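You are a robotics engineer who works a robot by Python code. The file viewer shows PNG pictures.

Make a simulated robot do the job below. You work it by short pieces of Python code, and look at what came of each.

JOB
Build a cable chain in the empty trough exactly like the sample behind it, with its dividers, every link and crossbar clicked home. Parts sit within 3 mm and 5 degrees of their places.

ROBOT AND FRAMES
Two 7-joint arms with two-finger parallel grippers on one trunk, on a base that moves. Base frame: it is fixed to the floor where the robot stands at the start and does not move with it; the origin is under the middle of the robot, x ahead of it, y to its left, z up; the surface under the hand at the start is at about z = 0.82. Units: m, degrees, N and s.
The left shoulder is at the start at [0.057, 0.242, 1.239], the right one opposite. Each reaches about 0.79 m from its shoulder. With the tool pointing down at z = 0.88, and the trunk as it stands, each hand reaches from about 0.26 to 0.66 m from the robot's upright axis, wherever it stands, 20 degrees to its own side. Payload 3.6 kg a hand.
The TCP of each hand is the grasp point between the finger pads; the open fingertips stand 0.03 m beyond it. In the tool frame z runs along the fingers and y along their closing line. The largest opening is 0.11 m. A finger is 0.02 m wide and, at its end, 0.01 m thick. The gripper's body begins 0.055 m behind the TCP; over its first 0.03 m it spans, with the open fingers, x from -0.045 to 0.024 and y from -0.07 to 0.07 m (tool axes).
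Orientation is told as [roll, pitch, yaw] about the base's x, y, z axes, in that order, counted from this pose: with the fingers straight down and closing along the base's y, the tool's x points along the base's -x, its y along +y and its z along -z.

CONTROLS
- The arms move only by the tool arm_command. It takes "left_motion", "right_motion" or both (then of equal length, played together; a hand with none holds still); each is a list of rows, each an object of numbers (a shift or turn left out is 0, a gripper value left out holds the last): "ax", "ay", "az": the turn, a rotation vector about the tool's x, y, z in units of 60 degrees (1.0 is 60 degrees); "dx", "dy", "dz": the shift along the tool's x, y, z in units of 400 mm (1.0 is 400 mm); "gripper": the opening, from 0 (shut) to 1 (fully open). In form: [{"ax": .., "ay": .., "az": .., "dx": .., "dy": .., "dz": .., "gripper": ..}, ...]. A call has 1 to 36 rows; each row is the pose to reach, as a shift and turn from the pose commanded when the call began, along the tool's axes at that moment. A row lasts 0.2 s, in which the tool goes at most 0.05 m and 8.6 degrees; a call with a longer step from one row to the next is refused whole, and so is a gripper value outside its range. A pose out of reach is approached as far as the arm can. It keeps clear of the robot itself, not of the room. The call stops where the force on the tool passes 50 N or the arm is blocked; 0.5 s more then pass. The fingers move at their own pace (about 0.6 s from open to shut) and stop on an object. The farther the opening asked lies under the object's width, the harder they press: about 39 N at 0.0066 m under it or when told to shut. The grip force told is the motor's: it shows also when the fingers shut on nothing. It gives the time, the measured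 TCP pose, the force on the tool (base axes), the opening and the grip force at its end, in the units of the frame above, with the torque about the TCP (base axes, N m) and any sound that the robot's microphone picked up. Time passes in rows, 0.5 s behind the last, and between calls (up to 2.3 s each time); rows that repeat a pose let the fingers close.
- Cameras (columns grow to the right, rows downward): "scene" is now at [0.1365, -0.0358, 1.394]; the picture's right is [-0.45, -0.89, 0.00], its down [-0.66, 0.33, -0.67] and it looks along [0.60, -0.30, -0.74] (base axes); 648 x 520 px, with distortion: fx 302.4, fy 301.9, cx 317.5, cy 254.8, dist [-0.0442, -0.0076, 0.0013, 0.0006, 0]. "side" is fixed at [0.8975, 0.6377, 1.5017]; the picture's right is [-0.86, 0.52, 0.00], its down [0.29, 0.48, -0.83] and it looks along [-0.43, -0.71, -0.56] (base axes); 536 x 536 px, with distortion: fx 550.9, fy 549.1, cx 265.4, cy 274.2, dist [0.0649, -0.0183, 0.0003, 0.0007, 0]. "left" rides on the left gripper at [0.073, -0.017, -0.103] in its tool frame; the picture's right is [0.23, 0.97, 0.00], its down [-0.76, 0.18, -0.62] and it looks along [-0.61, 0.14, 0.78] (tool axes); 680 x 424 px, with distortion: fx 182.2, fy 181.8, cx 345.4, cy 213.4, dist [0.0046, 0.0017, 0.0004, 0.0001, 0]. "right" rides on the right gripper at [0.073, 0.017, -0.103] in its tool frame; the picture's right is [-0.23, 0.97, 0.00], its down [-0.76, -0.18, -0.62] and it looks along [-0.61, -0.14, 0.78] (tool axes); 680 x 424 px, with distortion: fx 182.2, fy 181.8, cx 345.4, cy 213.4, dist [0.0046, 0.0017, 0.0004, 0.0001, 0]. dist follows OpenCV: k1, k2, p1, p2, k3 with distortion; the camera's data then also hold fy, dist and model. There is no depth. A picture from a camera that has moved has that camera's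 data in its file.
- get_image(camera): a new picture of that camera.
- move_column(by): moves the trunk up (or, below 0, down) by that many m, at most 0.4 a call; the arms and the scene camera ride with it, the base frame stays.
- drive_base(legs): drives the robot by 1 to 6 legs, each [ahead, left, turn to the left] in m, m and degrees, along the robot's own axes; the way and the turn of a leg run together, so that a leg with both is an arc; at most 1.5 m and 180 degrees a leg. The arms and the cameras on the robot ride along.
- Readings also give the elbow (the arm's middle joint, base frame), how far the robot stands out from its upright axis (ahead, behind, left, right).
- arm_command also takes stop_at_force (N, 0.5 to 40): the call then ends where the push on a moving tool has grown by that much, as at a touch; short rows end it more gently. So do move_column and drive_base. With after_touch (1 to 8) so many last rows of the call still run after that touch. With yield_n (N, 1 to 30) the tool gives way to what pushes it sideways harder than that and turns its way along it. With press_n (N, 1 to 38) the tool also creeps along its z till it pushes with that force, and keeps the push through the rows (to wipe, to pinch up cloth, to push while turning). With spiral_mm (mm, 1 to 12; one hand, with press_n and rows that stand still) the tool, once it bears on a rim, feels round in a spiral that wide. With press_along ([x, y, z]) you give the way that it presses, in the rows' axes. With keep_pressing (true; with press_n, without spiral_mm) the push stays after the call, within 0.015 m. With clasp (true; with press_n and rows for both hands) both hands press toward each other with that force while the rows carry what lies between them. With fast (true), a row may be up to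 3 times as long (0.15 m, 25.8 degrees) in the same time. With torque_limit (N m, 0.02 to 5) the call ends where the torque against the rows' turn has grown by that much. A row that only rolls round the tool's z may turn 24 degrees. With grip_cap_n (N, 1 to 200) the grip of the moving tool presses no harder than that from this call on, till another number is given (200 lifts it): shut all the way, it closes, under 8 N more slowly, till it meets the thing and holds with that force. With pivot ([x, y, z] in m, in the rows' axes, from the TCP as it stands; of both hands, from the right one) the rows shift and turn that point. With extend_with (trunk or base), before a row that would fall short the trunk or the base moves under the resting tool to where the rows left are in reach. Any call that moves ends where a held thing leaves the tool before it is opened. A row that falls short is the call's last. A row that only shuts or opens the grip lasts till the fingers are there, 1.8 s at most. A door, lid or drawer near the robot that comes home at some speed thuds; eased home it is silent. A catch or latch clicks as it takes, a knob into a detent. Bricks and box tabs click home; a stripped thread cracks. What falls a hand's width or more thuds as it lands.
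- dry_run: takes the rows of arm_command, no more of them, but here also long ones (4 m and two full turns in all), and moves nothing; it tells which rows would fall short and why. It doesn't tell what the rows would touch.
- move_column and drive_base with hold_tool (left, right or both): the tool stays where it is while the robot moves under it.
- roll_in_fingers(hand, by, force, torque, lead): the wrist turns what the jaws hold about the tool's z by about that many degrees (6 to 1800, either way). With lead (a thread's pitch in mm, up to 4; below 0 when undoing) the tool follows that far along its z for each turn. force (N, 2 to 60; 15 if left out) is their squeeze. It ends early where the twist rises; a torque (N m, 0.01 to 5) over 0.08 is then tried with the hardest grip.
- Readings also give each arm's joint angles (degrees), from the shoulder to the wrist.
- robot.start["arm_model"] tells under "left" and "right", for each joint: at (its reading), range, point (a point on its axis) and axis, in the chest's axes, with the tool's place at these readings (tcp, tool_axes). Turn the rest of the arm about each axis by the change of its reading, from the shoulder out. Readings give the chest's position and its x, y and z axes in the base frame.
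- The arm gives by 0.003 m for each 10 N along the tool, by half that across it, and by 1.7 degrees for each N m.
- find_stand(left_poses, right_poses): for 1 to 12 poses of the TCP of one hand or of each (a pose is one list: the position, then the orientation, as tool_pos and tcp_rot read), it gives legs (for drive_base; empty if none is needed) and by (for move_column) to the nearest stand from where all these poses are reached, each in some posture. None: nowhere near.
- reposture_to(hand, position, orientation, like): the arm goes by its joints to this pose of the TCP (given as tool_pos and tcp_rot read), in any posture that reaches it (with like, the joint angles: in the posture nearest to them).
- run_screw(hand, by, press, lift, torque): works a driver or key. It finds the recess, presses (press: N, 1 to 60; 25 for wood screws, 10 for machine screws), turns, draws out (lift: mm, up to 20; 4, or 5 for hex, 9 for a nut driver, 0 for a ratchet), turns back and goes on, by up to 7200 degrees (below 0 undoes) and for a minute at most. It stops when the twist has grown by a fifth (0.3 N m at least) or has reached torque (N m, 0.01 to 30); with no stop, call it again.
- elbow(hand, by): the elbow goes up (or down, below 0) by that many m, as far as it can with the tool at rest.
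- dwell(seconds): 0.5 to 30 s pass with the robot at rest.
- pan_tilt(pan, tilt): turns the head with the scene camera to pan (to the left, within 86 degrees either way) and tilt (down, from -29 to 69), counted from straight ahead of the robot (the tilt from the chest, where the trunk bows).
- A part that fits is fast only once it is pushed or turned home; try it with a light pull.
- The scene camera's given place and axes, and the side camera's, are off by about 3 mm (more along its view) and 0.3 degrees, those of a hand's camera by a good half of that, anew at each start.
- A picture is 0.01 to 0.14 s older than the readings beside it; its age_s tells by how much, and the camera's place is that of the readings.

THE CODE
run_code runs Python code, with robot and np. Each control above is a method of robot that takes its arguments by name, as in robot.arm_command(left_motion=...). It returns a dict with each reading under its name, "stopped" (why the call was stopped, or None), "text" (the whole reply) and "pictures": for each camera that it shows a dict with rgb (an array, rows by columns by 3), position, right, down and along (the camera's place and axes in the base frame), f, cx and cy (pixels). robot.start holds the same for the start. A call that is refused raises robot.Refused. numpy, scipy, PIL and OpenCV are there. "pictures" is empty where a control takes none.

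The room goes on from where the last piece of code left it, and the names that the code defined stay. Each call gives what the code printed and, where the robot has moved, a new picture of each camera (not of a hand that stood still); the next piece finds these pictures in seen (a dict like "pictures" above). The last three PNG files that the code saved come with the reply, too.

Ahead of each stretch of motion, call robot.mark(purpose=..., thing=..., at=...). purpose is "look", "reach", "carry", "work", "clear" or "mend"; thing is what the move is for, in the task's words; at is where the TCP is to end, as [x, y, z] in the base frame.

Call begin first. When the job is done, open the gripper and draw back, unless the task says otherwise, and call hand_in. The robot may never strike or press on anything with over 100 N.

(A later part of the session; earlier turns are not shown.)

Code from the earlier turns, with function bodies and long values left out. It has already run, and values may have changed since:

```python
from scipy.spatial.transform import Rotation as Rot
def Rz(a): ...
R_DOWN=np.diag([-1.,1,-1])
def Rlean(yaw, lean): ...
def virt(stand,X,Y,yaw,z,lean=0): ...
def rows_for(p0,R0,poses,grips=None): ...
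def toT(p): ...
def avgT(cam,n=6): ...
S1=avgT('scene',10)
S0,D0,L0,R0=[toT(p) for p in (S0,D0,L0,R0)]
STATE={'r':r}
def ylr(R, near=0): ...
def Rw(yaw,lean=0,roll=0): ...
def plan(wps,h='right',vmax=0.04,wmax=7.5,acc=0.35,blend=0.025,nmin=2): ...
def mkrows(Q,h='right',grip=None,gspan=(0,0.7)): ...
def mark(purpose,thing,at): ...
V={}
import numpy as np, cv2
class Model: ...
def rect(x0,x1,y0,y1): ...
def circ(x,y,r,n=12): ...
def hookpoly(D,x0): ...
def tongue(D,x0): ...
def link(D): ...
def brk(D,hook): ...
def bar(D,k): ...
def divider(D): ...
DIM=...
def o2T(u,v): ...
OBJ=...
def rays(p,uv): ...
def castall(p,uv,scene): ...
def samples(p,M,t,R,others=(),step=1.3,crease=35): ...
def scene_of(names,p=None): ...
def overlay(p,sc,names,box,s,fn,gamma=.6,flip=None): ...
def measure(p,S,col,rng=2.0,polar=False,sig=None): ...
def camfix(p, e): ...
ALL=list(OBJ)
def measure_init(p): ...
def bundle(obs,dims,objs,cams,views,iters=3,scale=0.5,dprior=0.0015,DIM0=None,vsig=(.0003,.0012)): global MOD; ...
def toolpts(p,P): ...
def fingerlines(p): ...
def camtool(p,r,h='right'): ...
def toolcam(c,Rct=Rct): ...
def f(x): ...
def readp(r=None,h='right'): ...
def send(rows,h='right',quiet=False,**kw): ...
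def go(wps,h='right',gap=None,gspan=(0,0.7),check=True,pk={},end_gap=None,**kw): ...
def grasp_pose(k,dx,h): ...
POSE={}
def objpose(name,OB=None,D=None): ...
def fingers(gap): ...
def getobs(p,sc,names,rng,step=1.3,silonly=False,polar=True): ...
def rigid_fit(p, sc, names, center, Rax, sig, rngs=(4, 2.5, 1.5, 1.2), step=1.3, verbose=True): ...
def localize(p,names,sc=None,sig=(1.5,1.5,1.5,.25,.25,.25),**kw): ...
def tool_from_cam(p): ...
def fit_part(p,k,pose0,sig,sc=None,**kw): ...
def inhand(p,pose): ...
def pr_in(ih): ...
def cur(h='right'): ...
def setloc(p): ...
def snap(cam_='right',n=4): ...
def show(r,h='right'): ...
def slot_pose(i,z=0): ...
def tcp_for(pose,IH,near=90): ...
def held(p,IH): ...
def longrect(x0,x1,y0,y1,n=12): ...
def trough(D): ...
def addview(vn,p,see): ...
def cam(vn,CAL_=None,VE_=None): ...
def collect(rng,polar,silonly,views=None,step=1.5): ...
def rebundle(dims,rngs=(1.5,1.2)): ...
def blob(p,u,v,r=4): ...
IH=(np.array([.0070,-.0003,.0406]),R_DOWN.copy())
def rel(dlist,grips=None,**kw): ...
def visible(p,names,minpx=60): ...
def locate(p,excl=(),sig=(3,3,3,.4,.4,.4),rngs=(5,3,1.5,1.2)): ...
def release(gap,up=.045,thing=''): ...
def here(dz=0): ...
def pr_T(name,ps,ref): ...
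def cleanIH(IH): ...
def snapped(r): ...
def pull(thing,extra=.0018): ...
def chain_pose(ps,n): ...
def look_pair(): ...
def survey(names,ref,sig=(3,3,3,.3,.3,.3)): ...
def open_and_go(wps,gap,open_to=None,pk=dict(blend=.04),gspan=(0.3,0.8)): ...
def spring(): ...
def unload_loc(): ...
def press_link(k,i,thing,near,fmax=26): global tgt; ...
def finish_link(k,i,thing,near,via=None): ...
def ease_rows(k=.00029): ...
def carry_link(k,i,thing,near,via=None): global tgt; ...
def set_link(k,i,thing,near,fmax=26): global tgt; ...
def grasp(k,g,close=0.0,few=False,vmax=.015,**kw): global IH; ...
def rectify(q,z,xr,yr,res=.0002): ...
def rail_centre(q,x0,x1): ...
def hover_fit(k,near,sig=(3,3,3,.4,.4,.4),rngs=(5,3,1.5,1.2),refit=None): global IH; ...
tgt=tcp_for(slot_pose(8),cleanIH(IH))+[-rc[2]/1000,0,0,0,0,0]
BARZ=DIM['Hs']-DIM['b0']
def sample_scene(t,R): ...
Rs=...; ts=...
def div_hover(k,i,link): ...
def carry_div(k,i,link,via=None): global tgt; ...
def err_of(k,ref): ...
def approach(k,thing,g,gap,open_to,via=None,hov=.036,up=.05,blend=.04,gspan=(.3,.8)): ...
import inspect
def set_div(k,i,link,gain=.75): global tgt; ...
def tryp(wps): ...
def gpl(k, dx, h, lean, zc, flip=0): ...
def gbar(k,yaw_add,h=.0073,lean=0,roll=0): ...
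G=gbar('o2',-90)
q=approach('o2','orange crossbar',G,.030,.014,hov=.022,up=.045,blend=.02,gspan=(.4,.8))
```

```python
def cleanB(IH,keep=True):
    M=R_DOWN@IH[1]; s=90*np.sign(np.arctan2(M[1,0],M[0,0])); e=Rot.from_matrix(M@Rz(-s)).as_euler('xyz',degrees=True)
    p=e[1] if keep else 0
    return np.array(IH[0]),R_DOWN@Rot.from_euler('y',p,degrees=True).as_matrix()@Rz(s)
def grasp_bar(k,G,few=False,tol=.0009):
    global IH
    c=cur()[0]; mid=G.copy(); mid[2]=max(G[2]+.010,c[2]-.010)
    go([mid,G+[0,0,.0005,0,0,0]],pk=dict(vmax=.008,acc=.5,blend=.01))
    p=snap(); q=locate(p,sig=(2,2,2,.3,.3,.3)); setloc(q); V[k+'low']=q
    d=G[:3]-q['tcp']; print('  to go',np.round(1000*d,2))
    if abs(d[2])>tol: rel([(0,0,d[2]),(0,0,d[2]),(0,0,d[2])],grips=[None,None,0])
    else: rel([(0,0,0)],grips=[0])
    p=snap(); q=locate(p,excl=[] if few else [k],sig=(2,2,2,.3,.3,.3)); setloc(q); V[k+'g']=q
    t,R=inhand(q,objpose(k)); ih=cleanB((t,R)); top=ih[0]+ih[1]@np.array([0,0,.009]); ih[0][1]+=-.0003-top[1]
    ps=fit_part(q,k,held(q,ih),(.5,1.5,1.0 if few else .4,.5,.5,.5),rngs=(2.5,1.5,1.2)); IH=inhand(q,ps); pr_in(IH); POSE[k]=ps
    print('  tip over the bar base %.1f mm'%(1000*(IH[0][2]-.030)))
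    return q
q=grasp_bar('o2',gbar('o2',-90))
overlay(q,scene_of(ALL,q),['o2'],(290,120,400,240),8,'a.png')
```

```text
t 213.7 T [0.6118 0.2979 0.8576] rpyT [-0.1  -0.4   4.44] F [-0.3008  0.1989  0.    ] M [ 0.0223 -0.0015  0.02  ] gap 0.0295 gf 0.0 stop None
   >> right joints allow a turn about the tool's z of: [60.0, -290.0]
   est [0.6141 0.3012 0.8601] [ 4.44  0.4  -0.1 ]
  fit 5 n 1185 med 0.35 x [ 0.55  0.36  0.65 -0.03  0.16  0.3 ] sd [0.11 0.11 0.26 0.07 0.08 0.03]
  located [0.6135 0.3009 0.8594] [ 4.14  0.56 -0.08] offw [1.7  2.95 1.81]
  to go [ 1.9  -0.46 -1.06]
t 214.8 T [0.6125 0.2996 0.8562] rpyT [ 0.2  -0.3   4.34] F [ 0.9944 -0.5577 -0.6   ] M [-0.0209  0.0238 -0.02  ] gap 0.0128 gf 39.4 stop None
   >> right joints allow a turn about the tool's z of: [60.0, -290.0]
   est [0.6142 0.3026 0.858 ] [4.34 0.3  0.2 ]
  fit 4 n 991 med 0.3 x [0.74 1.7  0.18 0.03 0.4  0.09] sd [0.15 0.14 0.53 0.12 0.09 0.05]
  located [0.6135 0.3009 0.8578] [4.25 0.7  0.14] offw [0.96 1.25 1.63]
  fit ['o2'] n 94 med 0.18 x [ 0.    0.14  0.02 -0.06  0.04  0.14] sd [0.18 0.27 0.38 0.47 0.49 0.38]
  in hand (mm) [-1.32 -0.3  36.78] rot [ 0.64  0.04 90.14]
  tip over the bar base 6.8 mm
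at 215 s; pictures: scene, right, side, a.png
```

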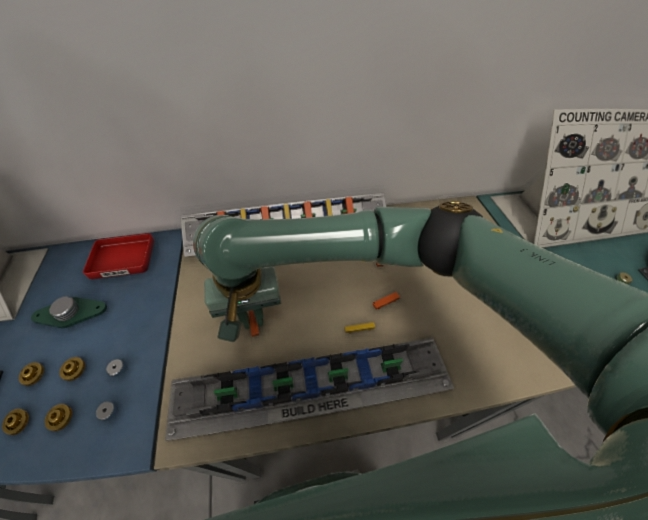

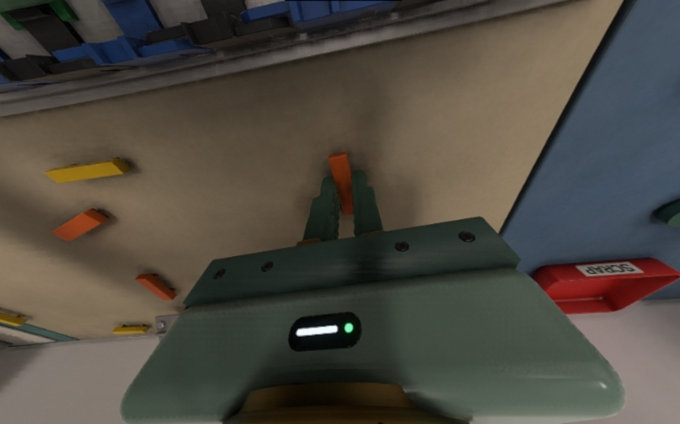

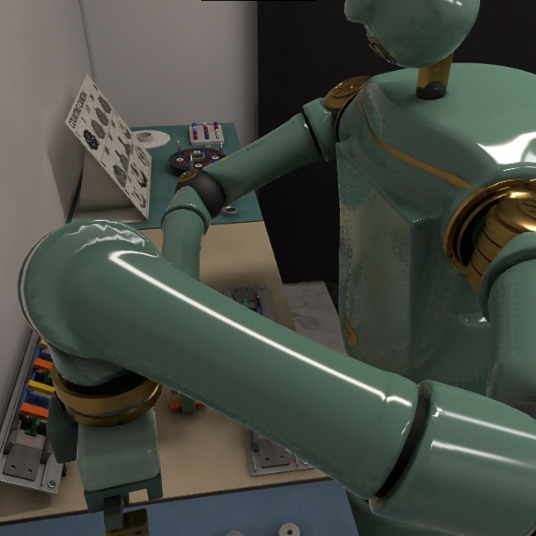

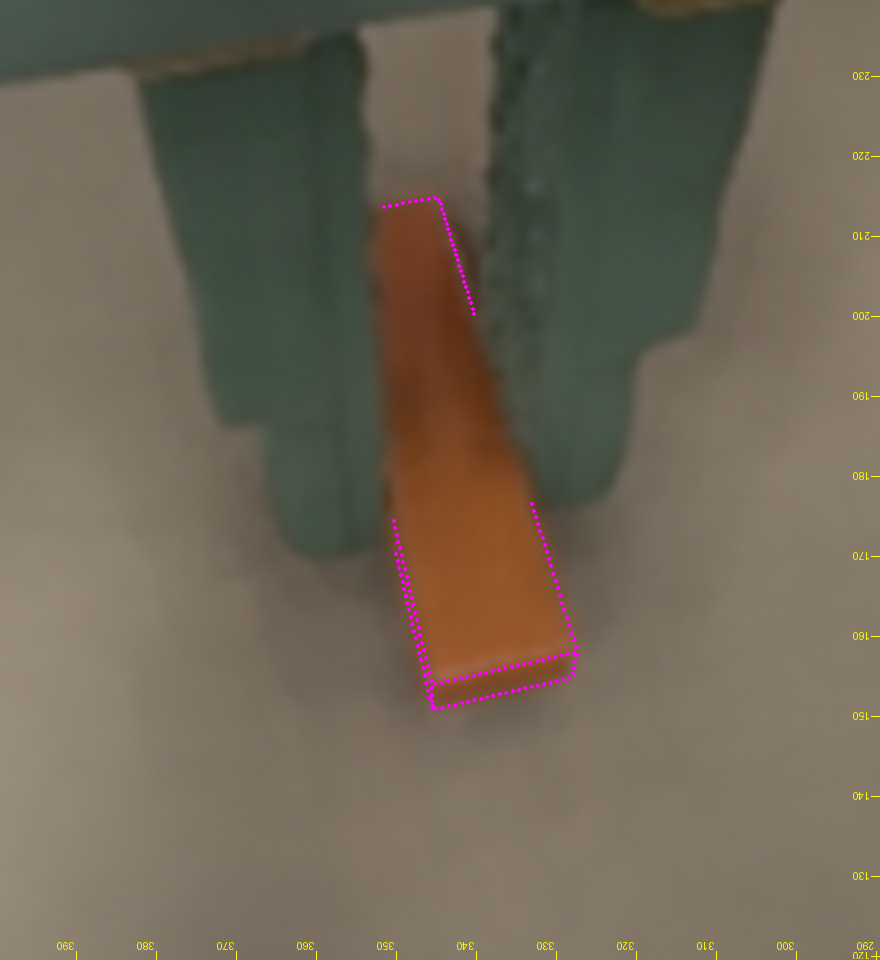

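```python
def bar_ref(i,IH,near):
    t,R=slot_pose(i,BARZ); best=None
    for f in (0,180):
        ps=(t,R@Rz(f)); T=tcp_for(ps,cleanB(IH),near)
        if best is None or abs(T[3]-near)<abs(best[1][3]-near): best=(ps,T)
    return best
def bar_hover(k,i,link,wide=False):
    p=snap(); POSE[k]=held(p,IH)
    ps=fit_part(p,k,POSE[k],(.5,.6,.25,.4,.4,.4),rngs=(1.5,1.2),verbose=False); pr_in(inhand(p,ps))
    names=[j for j in visible(p,ALL) if j not in(k,'trough')]
    q=localize(p,names,sig=(4,4,4,.4,.4,.4) if wide else (2,2,2,.3,.3,.3),rngs=(6,4,2.5,1.5,1.2) if wide else (4,2.5,1.5,1.2)); POSE[k]=held(q,IH)
    q2=localize(q,[link],sig=(1,1,.3,.1,.1,.1),rngs=(1.5,1.2),verbose=False); print('  near shift',np.round(1000*(q2['tcp']-q['tcp']),2))
    q=tool_from_cam(dict(q,position=q['position']+0.7*(q2['tcp']-q['tcp'])))
    POSE[k]=held(q,IH); setloc(q)
    print('  bar off T (mm)',np.round(1000*(POSE[k][0]-REF[0]),2),'rot T',np.round(Rot.from_matrix(POSE[k][1]@REF[1].T).as_euler('xyz',degrees=True),2)); return q
def carry_bar(k,i,link,near,via=None,up=.045,hov=.012):
    global tgt,REF
    assert .007<STATE['r']['right_finger_gap']<.015
    REF,tgt=bar_ref(i,IH,near); mark('carry',('orange' if k[0]=='o' else 'yellow')+' crossbar',tgt)
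    go([here(up)]+(via or [])+[tgt+[0,0,.03,0,0,0],tgt+[0,0,hov,0,0,0]],pk=dict(blend=.022))
    return bar_hover(k,i,link,wide=True)
q=carry_bar('o2',1,'k1',0)
overlay(q,scene_of(ALL,q),['o2','k1','g1','b1','fix'],(270,110,420,240),7,'a.png')
```

```text
t 216.7 T [0.4903 0.3509 0.8931] rpyT [-0.2  -0.2   0.34] F [ 0.1553 -0.3686  0.6   ] M [-0.0053 -0.0131 -0.03  ] gap 0.0128 gf 38.8 stop None
   >> right joints allow a turn about the tool's z of: [30.0, -330.0]
   est [0.4913 0.3522 0.8947] [ 0.34  0.2  -0.2 ]
  in hand (mm) [-0.98 -0.13 36.76] rot [ 0.59  0.02 90.11]
  fit 13 n 3190 med 0.28 x [-1.73 -0.75 -0.53 -0.08  0.11  0.09] sd [0.13 0.11 0.2  0.05 0.11 0.03]
  near shift [0.13 0.   0.01]
  located [0.4931 0.3529 0.8953] [ 0.25  0.31 -0.12] offw [2.78 2.   2.16]
  bar off T (mm) [ 1.05  2.63 14.3 ] rot T [-0.16  0.33  0.21]
at 217 s; pictures: scene, right, side, a.png
```

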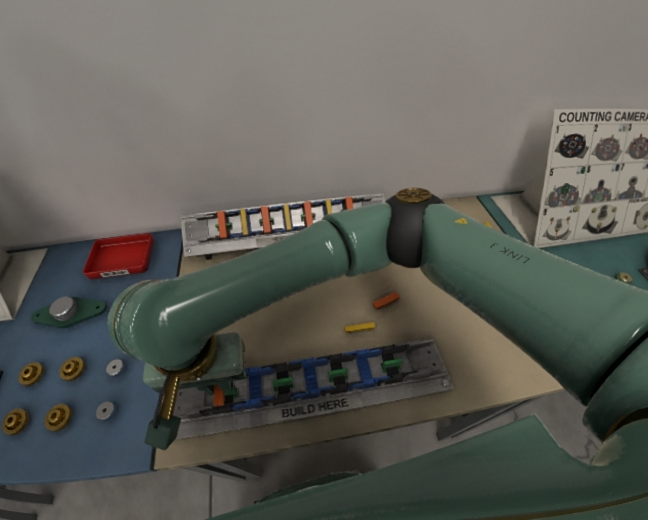

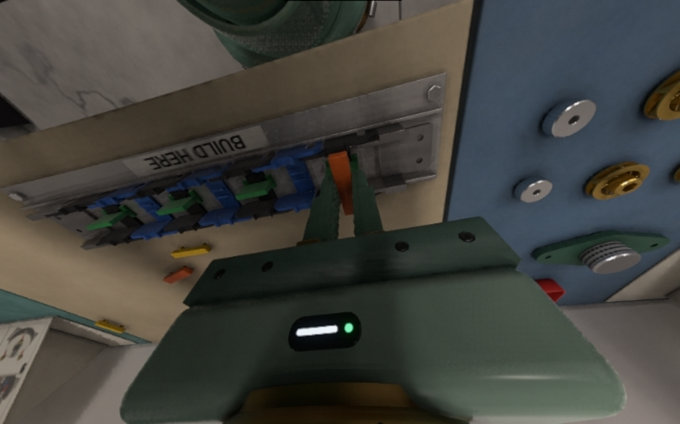

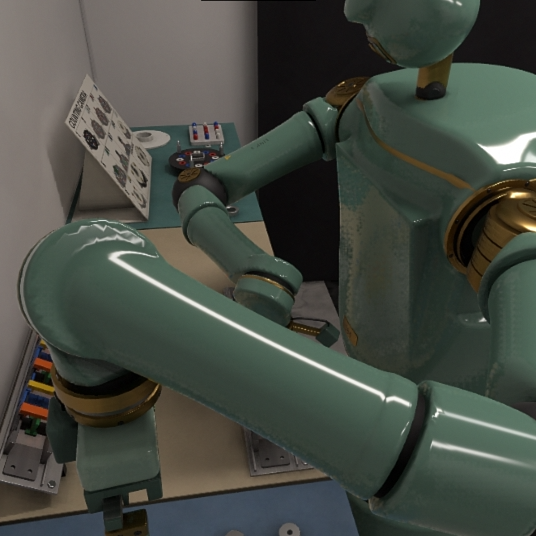

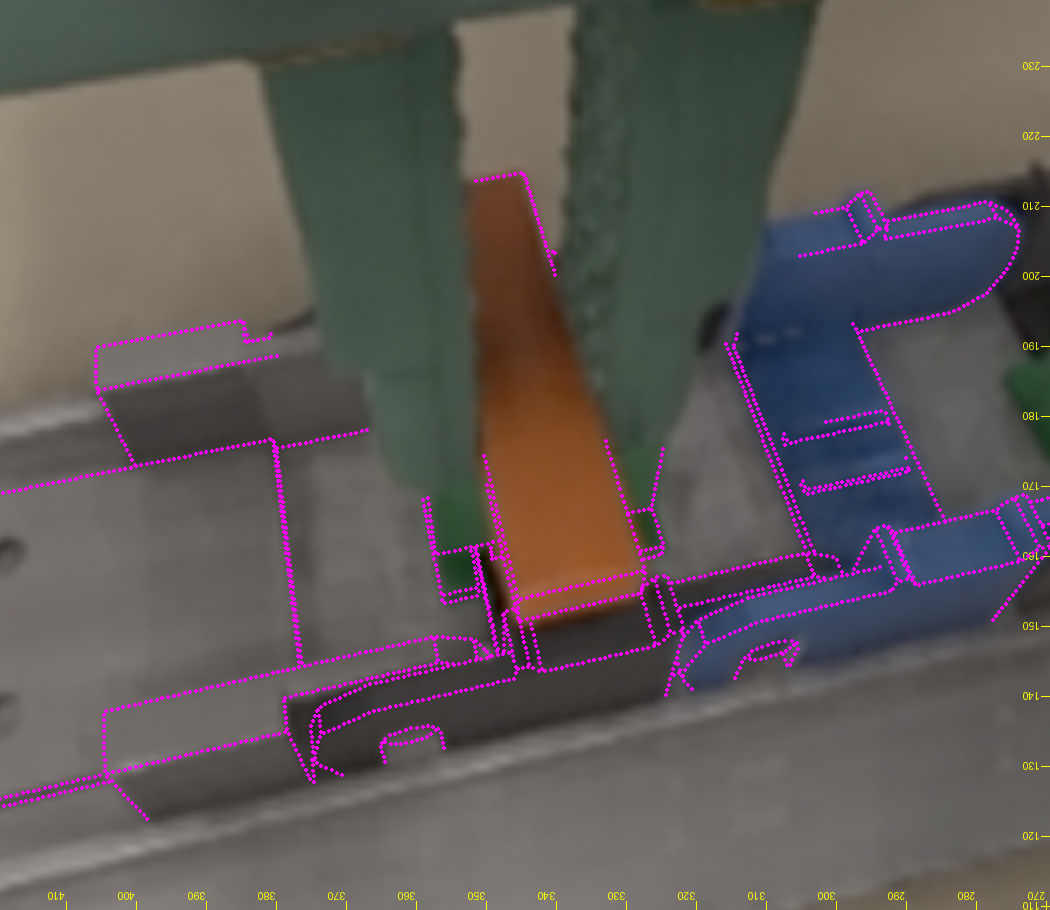

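```python
IH[0][0]=-.0011; IH[0][1]=-.0002
def bar_step(k,i,link,z,gain=.8,force=4,vmax=.004):
    global REF,tgt
    REF,tgt=bar_ref(i,IH,here(0)[3]); c=here(0); t1=tgt+[0,0,z,0,0,0]; t1[:2]=c[:2]+gain*(t1[:2]-c[:2]); t1[3:]=c[3:]+gain*(t1[3:]-c[3:])
    mid=t1.copy(); mid[2]=c[2]+.45*(t1[2]-c[2])
    r=go([mid,t1],pk=dict(vmax=vmax,acc=.6,blend=.001),stop_at_force=force)
    return bar_hover(k,i,link)
q=bar_step('o2',1,'k1',.007)
```

```text
t 217.9 T [0.49   0.3469 0.8847] rpyT [-0.1  -0.2   0.34] F [1.1205 0.6889 0.4   ] M [ 0.0223 -0.0015  0.03  ] gap 0.0128 gf 39.0 stop None
   >> right joints allow a turn about the tool's z of: [30.0, -330.0]
   est [0.4928 0.3489 0.8869] [ 0.34  0.2  -0.1 ]
  in hand (mm) [-0.98 -0.09 36.75] rot [ 0.62  0.01 90.08]
  fit 13 n 3342 med 0.3 x [ 1.41 -1.29 -0.64 -0.04  0.11  0.09] sd [0.11 0.1  0.16 0.04 0.1  0.02]
  near shift [ 0.13 -0.   -0.01]
  located [0.4914 0.3502 0.8875] [ 0.25  0.31 -0.06] offw [1.46 3.3  2.78]
  bar off T (mm) [-0.83 -0.    6.52] rot T [-0.1   0.33  0.2 ]
at 218 s; pictures: scene, right, side
```

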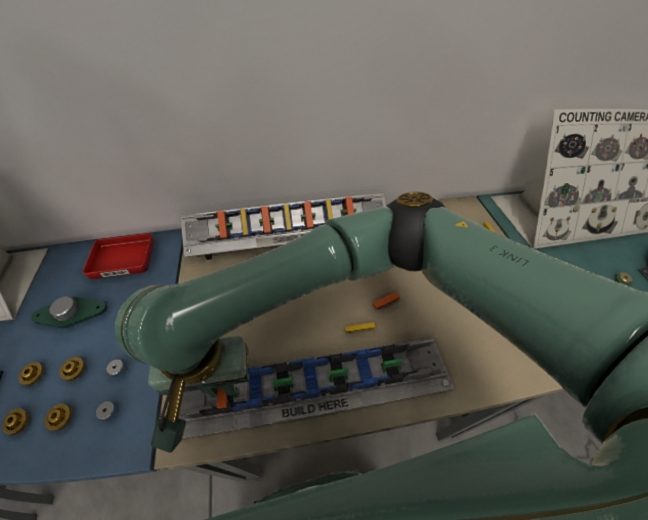

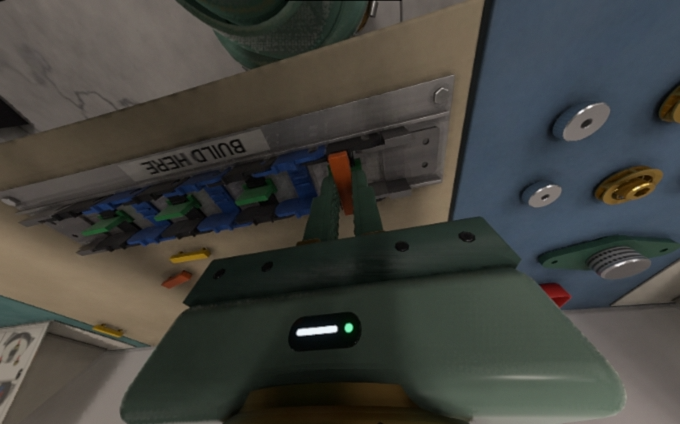

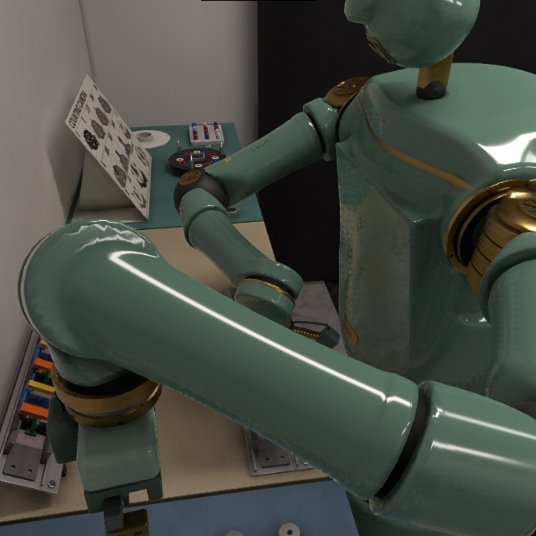

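```python
q=bar_step('o2',1,'k1',-.002,force=6,vmax=.002)
print(snapped(STATE['r']))
overlay(q,scene_of(ALL,q),['o2','k1','g1','b1','fix'],(290,120,400,230),9,'a.png')
```

```text
t 219.6 T [0.4888 0.3469 0.8797] rpyT [ 0.3  -0.5   0.34] F [-1.955   2.3233 -2.1   ] M [-0.0189  0.1222 -0.01  ] gap 0.0128 gf 39.2 stop stopped in row 6 (right hand): the force on the tool changed by as much as was asked; the commanded pose now lies on the row's line, as far along as the tool got
   >> right joints allow a turn about the tool's z of: [30.0, -330.0] | heard: snap | stopped in row 6 (right hand): the force on the tool changed by as much as was asked; the commanded pose now lies on the row's line, as far along as the tool got
   est [0.4902 0.3502 0.8825] [0.34 0.5  0.3 ]
  in hand (mm) [-1.   -0.21 36.74] rot [ 0.61 -0.   90.02]
  fit 13 n 3553 med 0.29 x [-1.39  0.17  0.21 -0.    0.14  0.1 ] sd [0.1  0.09 0.16 0.04 0.1  0.02]
  near shift [ 0.04 -0.14  0.  ]
  located [0.4917 0.3499 0.8823] [0.24 0.64 0.3 ] offw [2.88 3.03 2.58]
  bar off T (mm) [-0.41 -0.    1.32] rot T [ 0.26 -0.    0.2 ]
['heard: snap']
at 220 s; pictures: scene, right, side, a.png
```

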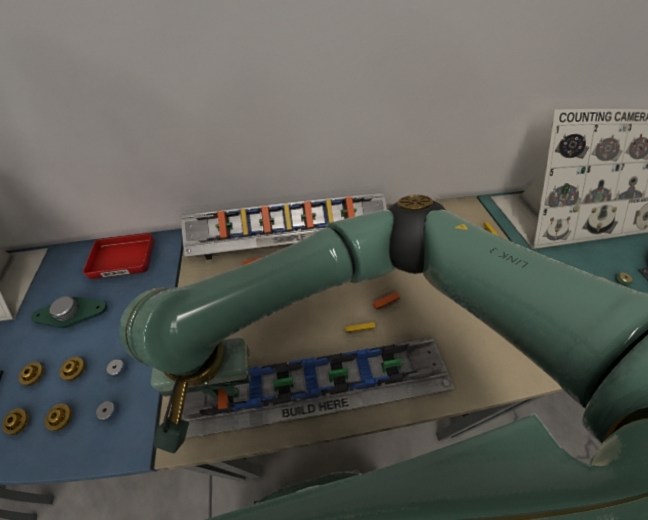

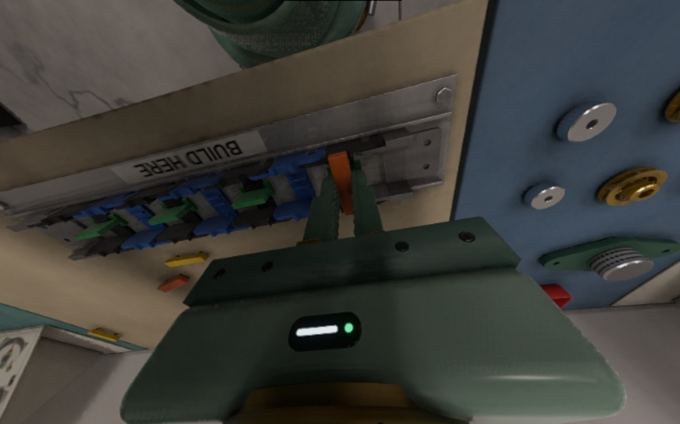

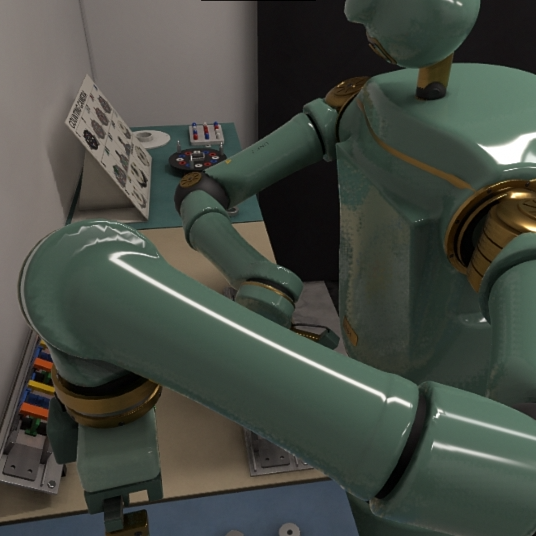

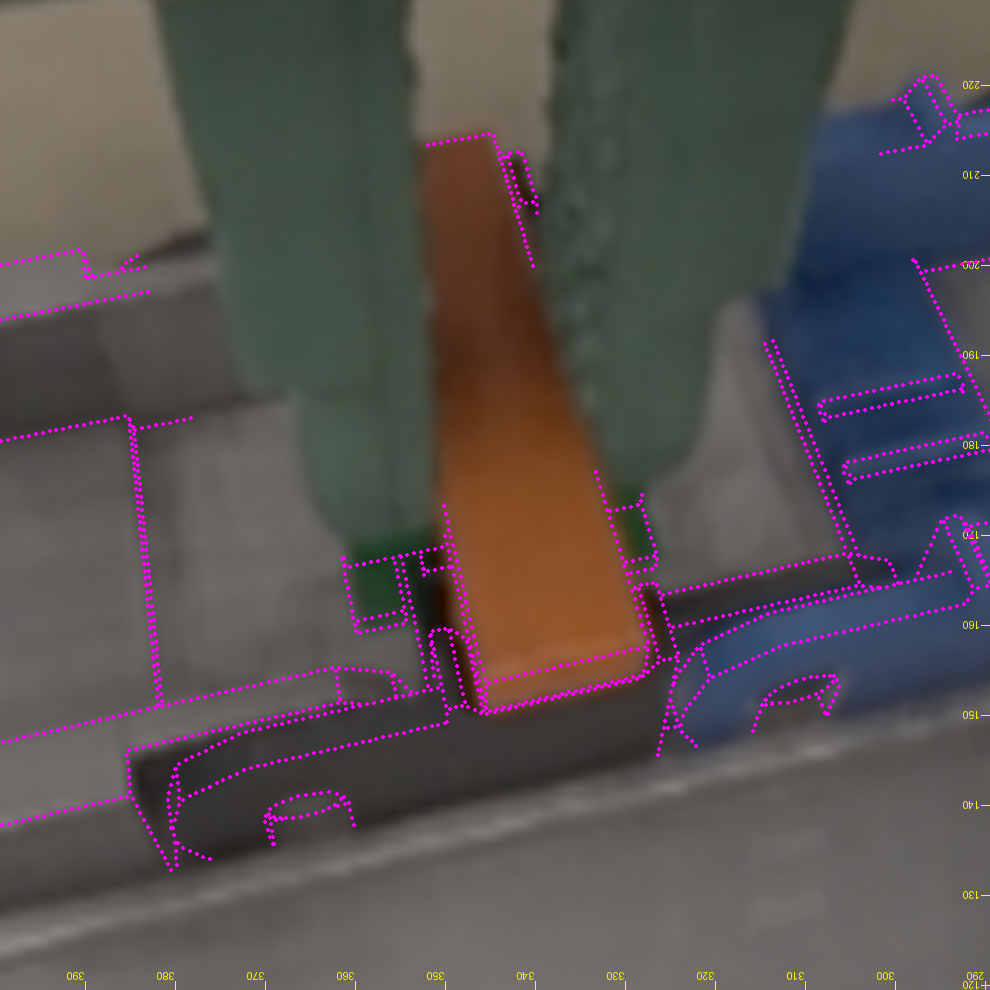

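```python
mark('work','orange crossbar',tgt)
r=rel([(0,0,-z) for z in (.002,.004,.006,.008)],stop_at_force=16)
q=bar_hover('o2',1,'k1'); print(snapped(r))
```

```text
t 221.1 T [0.4888 0.3469 0.8797] rpyT [ 0.2  -0.6   0.34] F [-1.7562  2.6241  0.2   ] M [-0.0029  0.1615 -0.02  ] gap 0.0128 gf 38.5 stop stopped in row 4 (right hand): the force on the tool changed by as much as was asked; the commanded pose now lies on the row's line, as far along as the tool got
   >> right joints allow a turn about the tool's z of: [30.0, -330.0] | stopped in row 4 (right hand): the force on the tool changed by as much as was asked; the commanded pose now lies on the row's line, as far along as the tool got
   est [0.4917 0.3499 0.8823] [0.34 0.6  0.2 ]
  in hand (mm) [-0.98 -0.21 36.74] rot [ 0.61 -0.   90.01]
  fit 13 n 3594 med 0.28 x [ 0.03 -0.09  0.04 -0.08  0.1   0.09] sd [0.1  0.09 0.16 0.04 0.1  0.02]
  near shift [ 0.04 -0.15  0.  ]
  located [0.4916 0.3499 0.8822] [0.24 0.7  0.28] offw [2.87 3.02 2.54]
  bar off T (mm) [-0.39 -0.03  1.29] rot T [ 0.24 -0.06  0.2 ]
[]
at 221 s; pictures: scene, side
```

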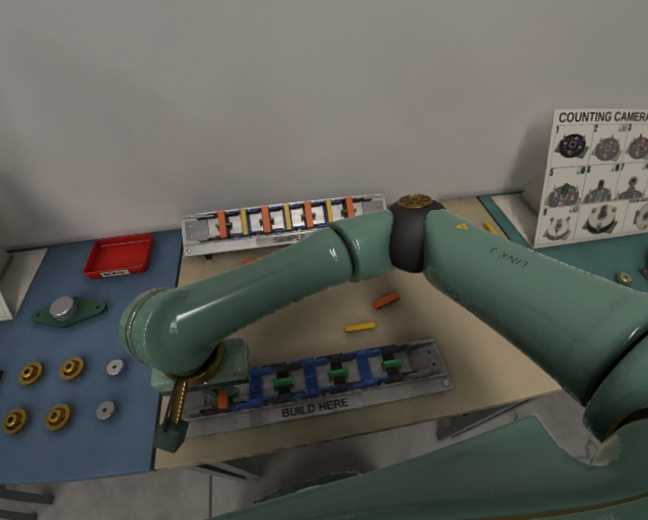

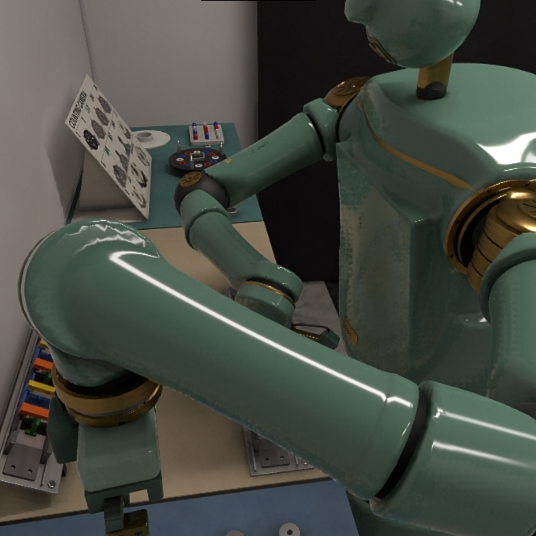

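```python
POSE['o2']=(REF[0]+[0,0,.0005],REF[1])
def body_pts(G):
    R=Rw(*G[3:]); P=np.array([[x,y,z] for x in np.linspace(-.045,.024,8) for y in np.linspace(-.07,.07,29) for z in(-.055,-.07,-.085)])
    return G[:3]+P@R.T
def sample_clear(G):
    L=(body_pts(G)-ts)@Rs
    d=np.maximum(np.stack([np.abs(L[:,0]+.184)-.23,np.abs(L[:,1])-.028,L[:,2]-.0314],1),0); return np.linalg.norm(d,axis=1).min()
for k,ya in (('o1',90),('o1',-90)):
  for lean,roll in((0,0),(0,6),(0,-6),(8,0),(8,6)):
    G=gbar(k,ya,lean=lean,roll=roll)
    tx=tryp([here(.03),G+[0,0,.04,0,0,0],G]); print(k,ya,lean,roll,np.round(Rw(*G[3:])[:,2],2),'clear %.1f'%(1000*sample_clear(G)),tx[:150].replace('\n',' | '))
```

```text
o1 90 0 0 [ 0.  0. -1.] clear 1.4 every row is in reach
o1 90 0 6 [-0.1  -0.01 -0.99] clear 0.0 every row is in reach
o1 90 0 -6 [ 0.1   0.01 -0.99] clear 12.2 every row is in reach
o1 90 8 0 [-0.01  0.14 -0.99] clear 0.0 every row is in reach
o1 90 8 6 [-0.12  0.13 -0.98] clear 0.0 every row is in reach
o1 -90 0 0 [ 0.  0. -1.] clear 0.2 every row is in reach
o1 -90 0 6 [ 0.1   0.01 -0.99] clear 11.0 every row is in reach
o1 -90 0 -6 [-0.1  -0.01 -0.99] clear 0.0 every row is in reach
o1 -90 8 0 [ 0.01 -0.14 -0.99] clear 1.5 every row is in reach
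o1 -90 8 6 [ 0.12 -0.13 -0.98] clear 12.2 every row is in reach
at 221 s; pictures: scene, side
```

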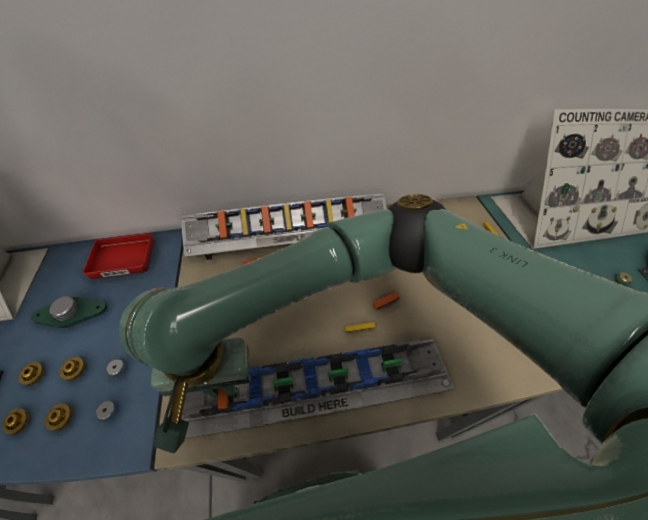

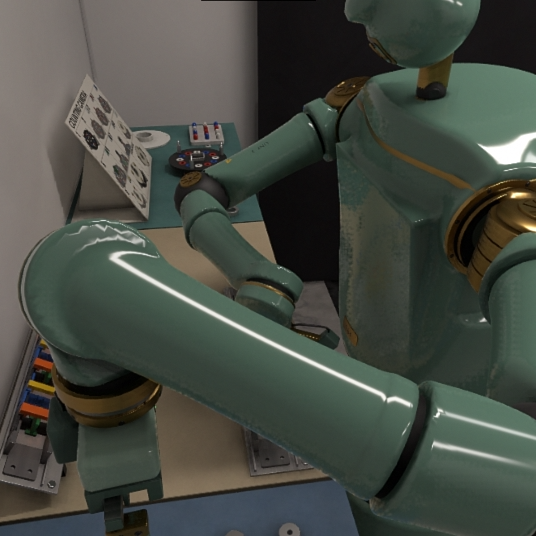

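```python
G=gbar('o1',90,roll=-5); print(G, sample_clear(G))
q=approach('o1','orange crossbar',G,.030,.021,hov=.022,up=.035,blend=.02,gspan=(.3,.8))
overlay(q,scene_of(ALL,q),['o1'],(290,100,400,220),7,'a.png')
```

```text
[ 0.7561  0.2918  0.8582 95.7265  0.     -5.    ] 0.010427275967119315
t 225.4 T [0.7568 0.2892 0.8774] rpyT [-5.1   0.1  95.54] F [-0.713  -0.6258  0.2   ] M [ 0.0039 -0.0092 -0.03  ] gap 0.0298 gf 0.0 stop None
   >> right joints allow a turn about the tool's z of: [180.0, -160.0]
   est [0.7597 0.2922 0.8799] [95.54 -0.1  -5.1 ]
  fit 4 n 631 med 0.36 x [ 1.52  3.19 -0.41 -0.07  0.33  0.37] sd [0.23 0.41 0.55 0.16 0.15 0.07]
   o1 off (mm, own axes) [ 0.02  0.01 -0.  ] rot [ 0.   -0.   -0.47]
  located [0.7581 0.289  0.8803] [95.17 -0.07 -5.44] offw [ 1.33 -0.16  2.93]
  to go [-0.002   0.0028 -0.0221  0.5593  0.0663  0.4395]
at 225 s; pictures: scene, right, side, a.png
```

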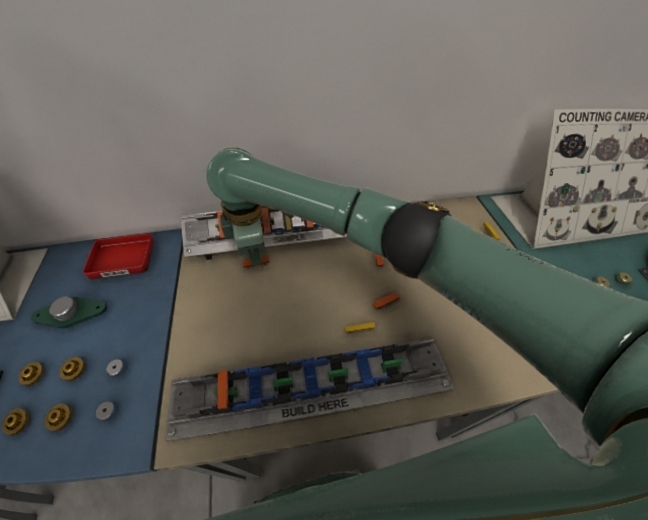

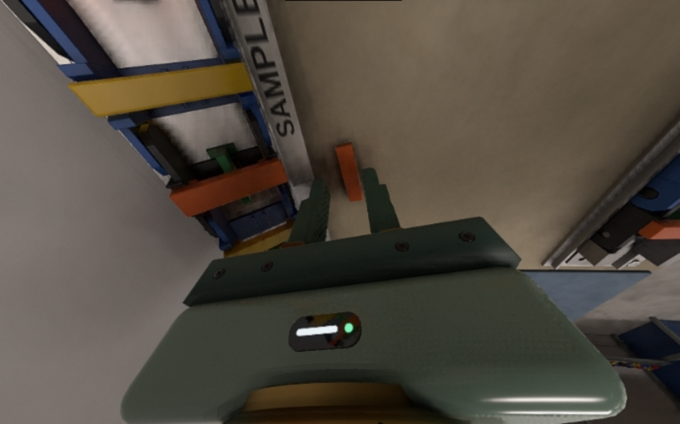

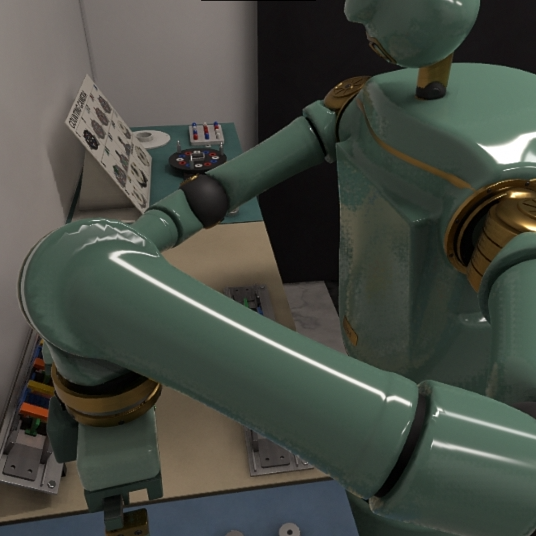

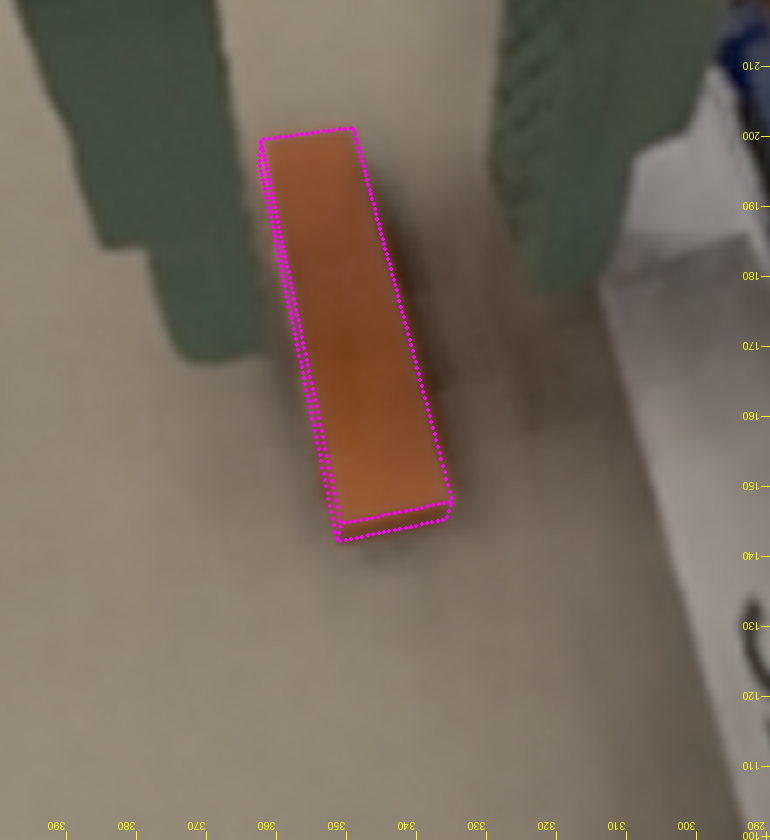

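```python
def grasp_bar(k,G,few=False,tol=.0009,gap=None,**kw):
    global IH
    c=cur()[0]; mid=G.copy(); mid[2]=max(G[2]+.010,c[2]-.010)
    r=go([mid,G+[0,0,.0003,0,0,0]],pk=dict(vmax=.008,acc=.5,blend=.01),gap=gap,gspan=(0,.3),**kw)
    assert r['stopped'] is None
    p=snap(); q=locate(p,sig=(2,2,1.2,.3,.3,.3)); setloc(q); V[k+'low']=q
    d=G[:3]-q['tcp']; print('  to go',np.round(1000*d,2))
    if abs(d[2])>tol: rel([(0,0,d[2]),(0,0,d[2]),(0,0,d[2])],grips=[None,None,0])
    else: rel([(0,0,0)],grips=[0])
    p=snap(); q=locate(p,excl=[] if few else [k],sig=(2,2,1.2,.3,.3,.3)); setloc(q); V[k+'g']=q
    t,R=inhand(q,objpose(k)); top=t+R@np.array([0,0,.009]); ih=cleanB((t,R)); top[1]=-.0002
    top[2]-=.5*abs(np.sin(np.radians(G[5])))*(.0118 if k[0]=='o' else .0075)
    ih=(top-ih[1]@np.array([0,0,.009]),ih[1])
    ps=fit_part(q,k,held(q,ih),(.5,1.5,.8 if few else .4,.5,1.5 if G[5] else .5,.5),rngs=(2.5,1.5,1.2)); IH=inhand(q,ps); pr_in(IH); POSE[k]=ps
    print('  tip over the bar base %.1f mm'%(1000*(IH[0][2]-.030)))
    return q
q=grasp_bar('o1',gbar('o1',90,roll=-5,h=.007),gap=.023,stop_at_force=6)
overlay(q,scene_of(ALL,q),['o1'],(290,120,400,240),8,'a.png')
```

```text
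t 227.0 T [0.7511 0.2934 0.8567] rpyT [-5.    0.1  95.54] F [ 0.7568 -0.7663  1.    ] M [-0.017   0.0146  0.02  ] gap 0.0228 gf 0.0 stop None
   >> right joints allow a turn about the tool's z of: [180.0, -160.0]
   est [0.7524 0.2933 0.8596] [95.54 -0.1  -5.  ]
  fit 4 n 450 med 0.46 x [-1.15  0.26 -0.07  0.05  0.04  0.42] sd [0.22 0.42 0.59 0.22 0.15 0.09]
  located [0.7536 0.293  0.8597] [95.12 -0.16 -5.03] offw [ 2.48 -0.43  3.01]
  to go [ 2.53 -1.14 -1.78]
t 228.8 T [0.7525 0.2902 0.8541] rpyT [-4.7   0.1  95.54] F [-0.3784  0.3832  0.    ] M [ 0.0262 -0.0107  0.01  ] gap 0.0128 gf 39.3 stop None
   >> right joints allow a turn about the tool's z of: [180.0, -160.0]
   est [0.7549 0.2898 0.8571] [95.54 -0.1  -4.7 ]
  fit ['k1', 'g1'] n 80 med 0.57 x [-0.36 -0.53  0.22  0.01  0.07  0.05] sd [1.5  1.3  0.94 0.28 0.23 0.25]
  located [0.7553 0.2903 0.8569] [95.49 -0.12 -4.77] offw [2.83 0.1  2.79]
  fit ['o1'] n 91 med 0.27 x [ 0.24 -2.27 -0.09 -0.05  0.2   0.17] sd [0.25 0.32 0.38 0.48 1.29 0.34]
  in hand (mm) [ 0.74 -0.44 35.61] rot [  0.05   0.2  -89.83]
  tip over the bar base 5.6 mm
at 229 s; pictures: scene, right, side, a.png
```

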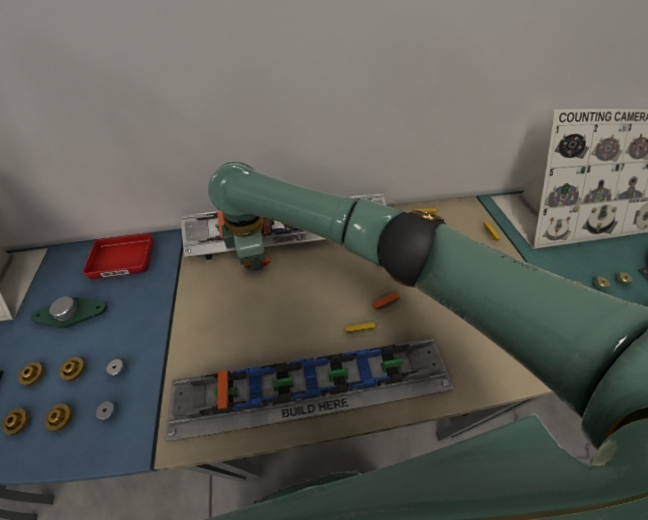

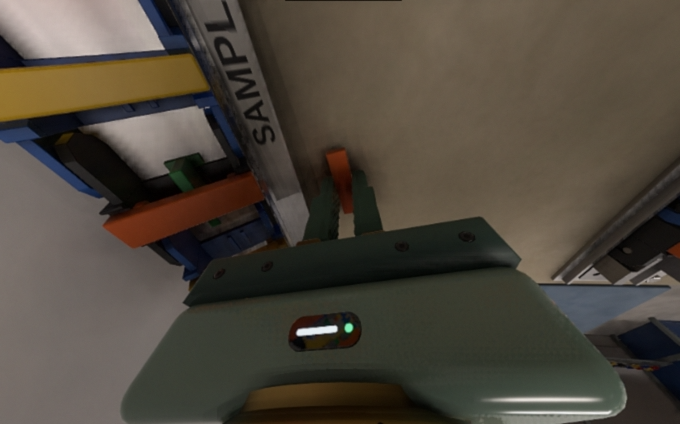

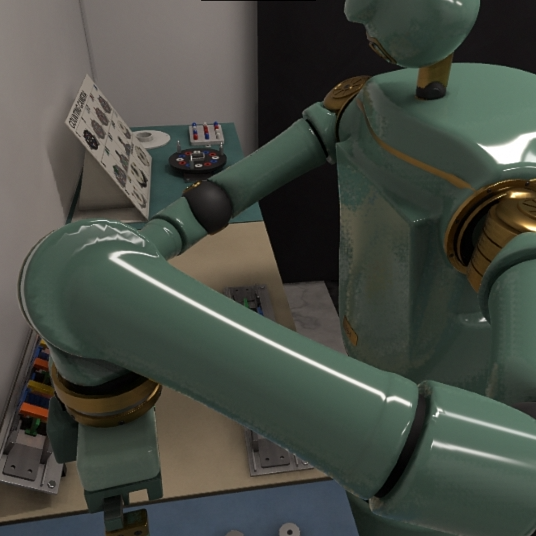

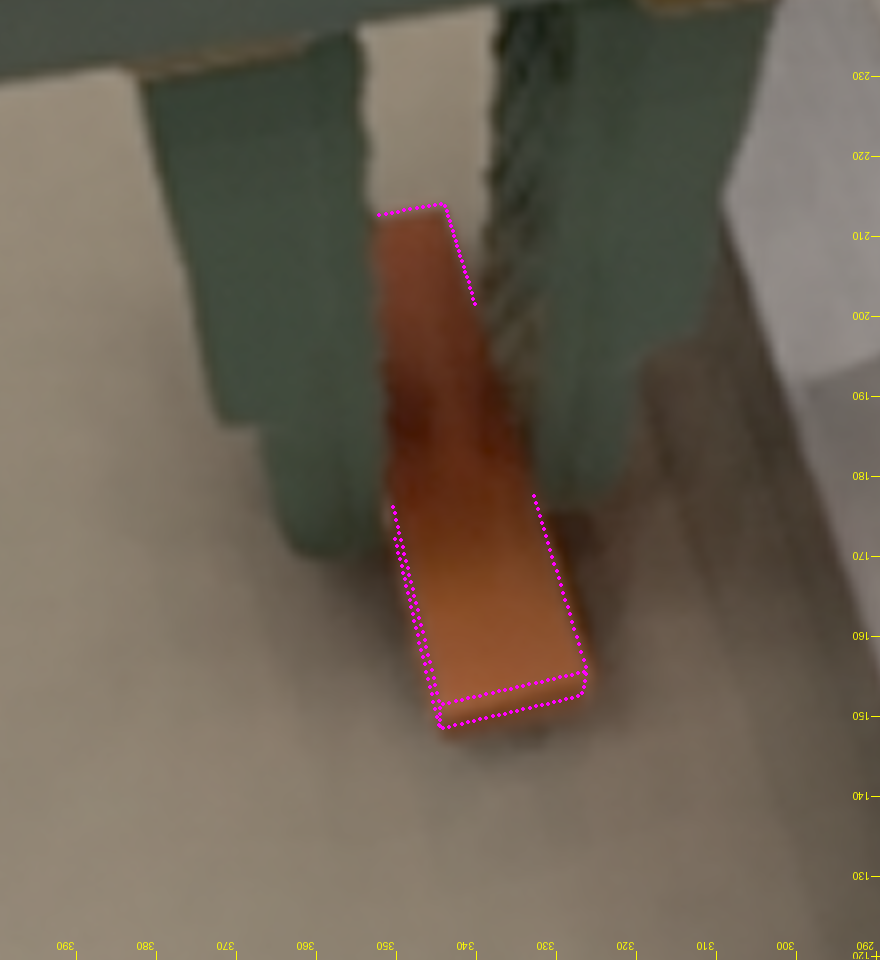

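```python
c=here(.04); c[0]-=.006
REF,tgt=bar_ref(3,IH,0); mark('carry','orange crossbar',tgt)
go([c,tgt+[.02,0,.03,10,0,0],tgt+[0,0,.026,0,0,0],tgt+[0,0,.013,0,0,0]],pk=dict(blend=.022))
q=bar_hover('o1',3,'k2',wide=True)
ps=fit_part(q,'o2',POSE['o2'],(1,1,1.5,1,1,1),rngs=(2,1.2),verbose=False); pr_T('o2',ps,slot_pose(1,BARZ))
overlay(q,scene_of(ALL,q),['o1','k2','g2','b1','o2','k1'],(290,110,480,240),6,'a.png')
```

```text
t 233.1 T [0.4924 0.259  0.8918] rpyT [-0.2   0.3   0.44] F [ 0.8925 -0.0581 -0.3   ] M [-0.0131  0.0053  0.02  ] gap 0.0128 gf 39.0 stop None
   >> right joints allow a turn about the tool's z of: [30.0, -340.0]
   est [0.4952 0.2591 0.8946] [ 0.44 -0.3  -0.2 ]
  in hand (mm) [ 0.91 -0.32 35.62] rot [  0.03   0.23 -89.87]
  fit 15 n 4242 med 0.27 x [ 0.8  -2.29  0.9  -0.18  0.22  0.08] sd [0.09 0.09 0.07 0.03 0.09 0.02]
  near shift [-0.04  0.07 -0.01]
  located [0.4944 0.2615 0.8937] [ 0.36 -0.08 -0.03] offw [2.01 2.45 1.89]
  bar off T (mm) [-0.27  3.06 13.89] rot T [0.18 0.03 0.35]
   o2 off (mm, own axes) [-0.09  0.45  1.94] rot [-0.44  0.28  0.31]
at 233 s; pictures: scene, right, side, a.png
```

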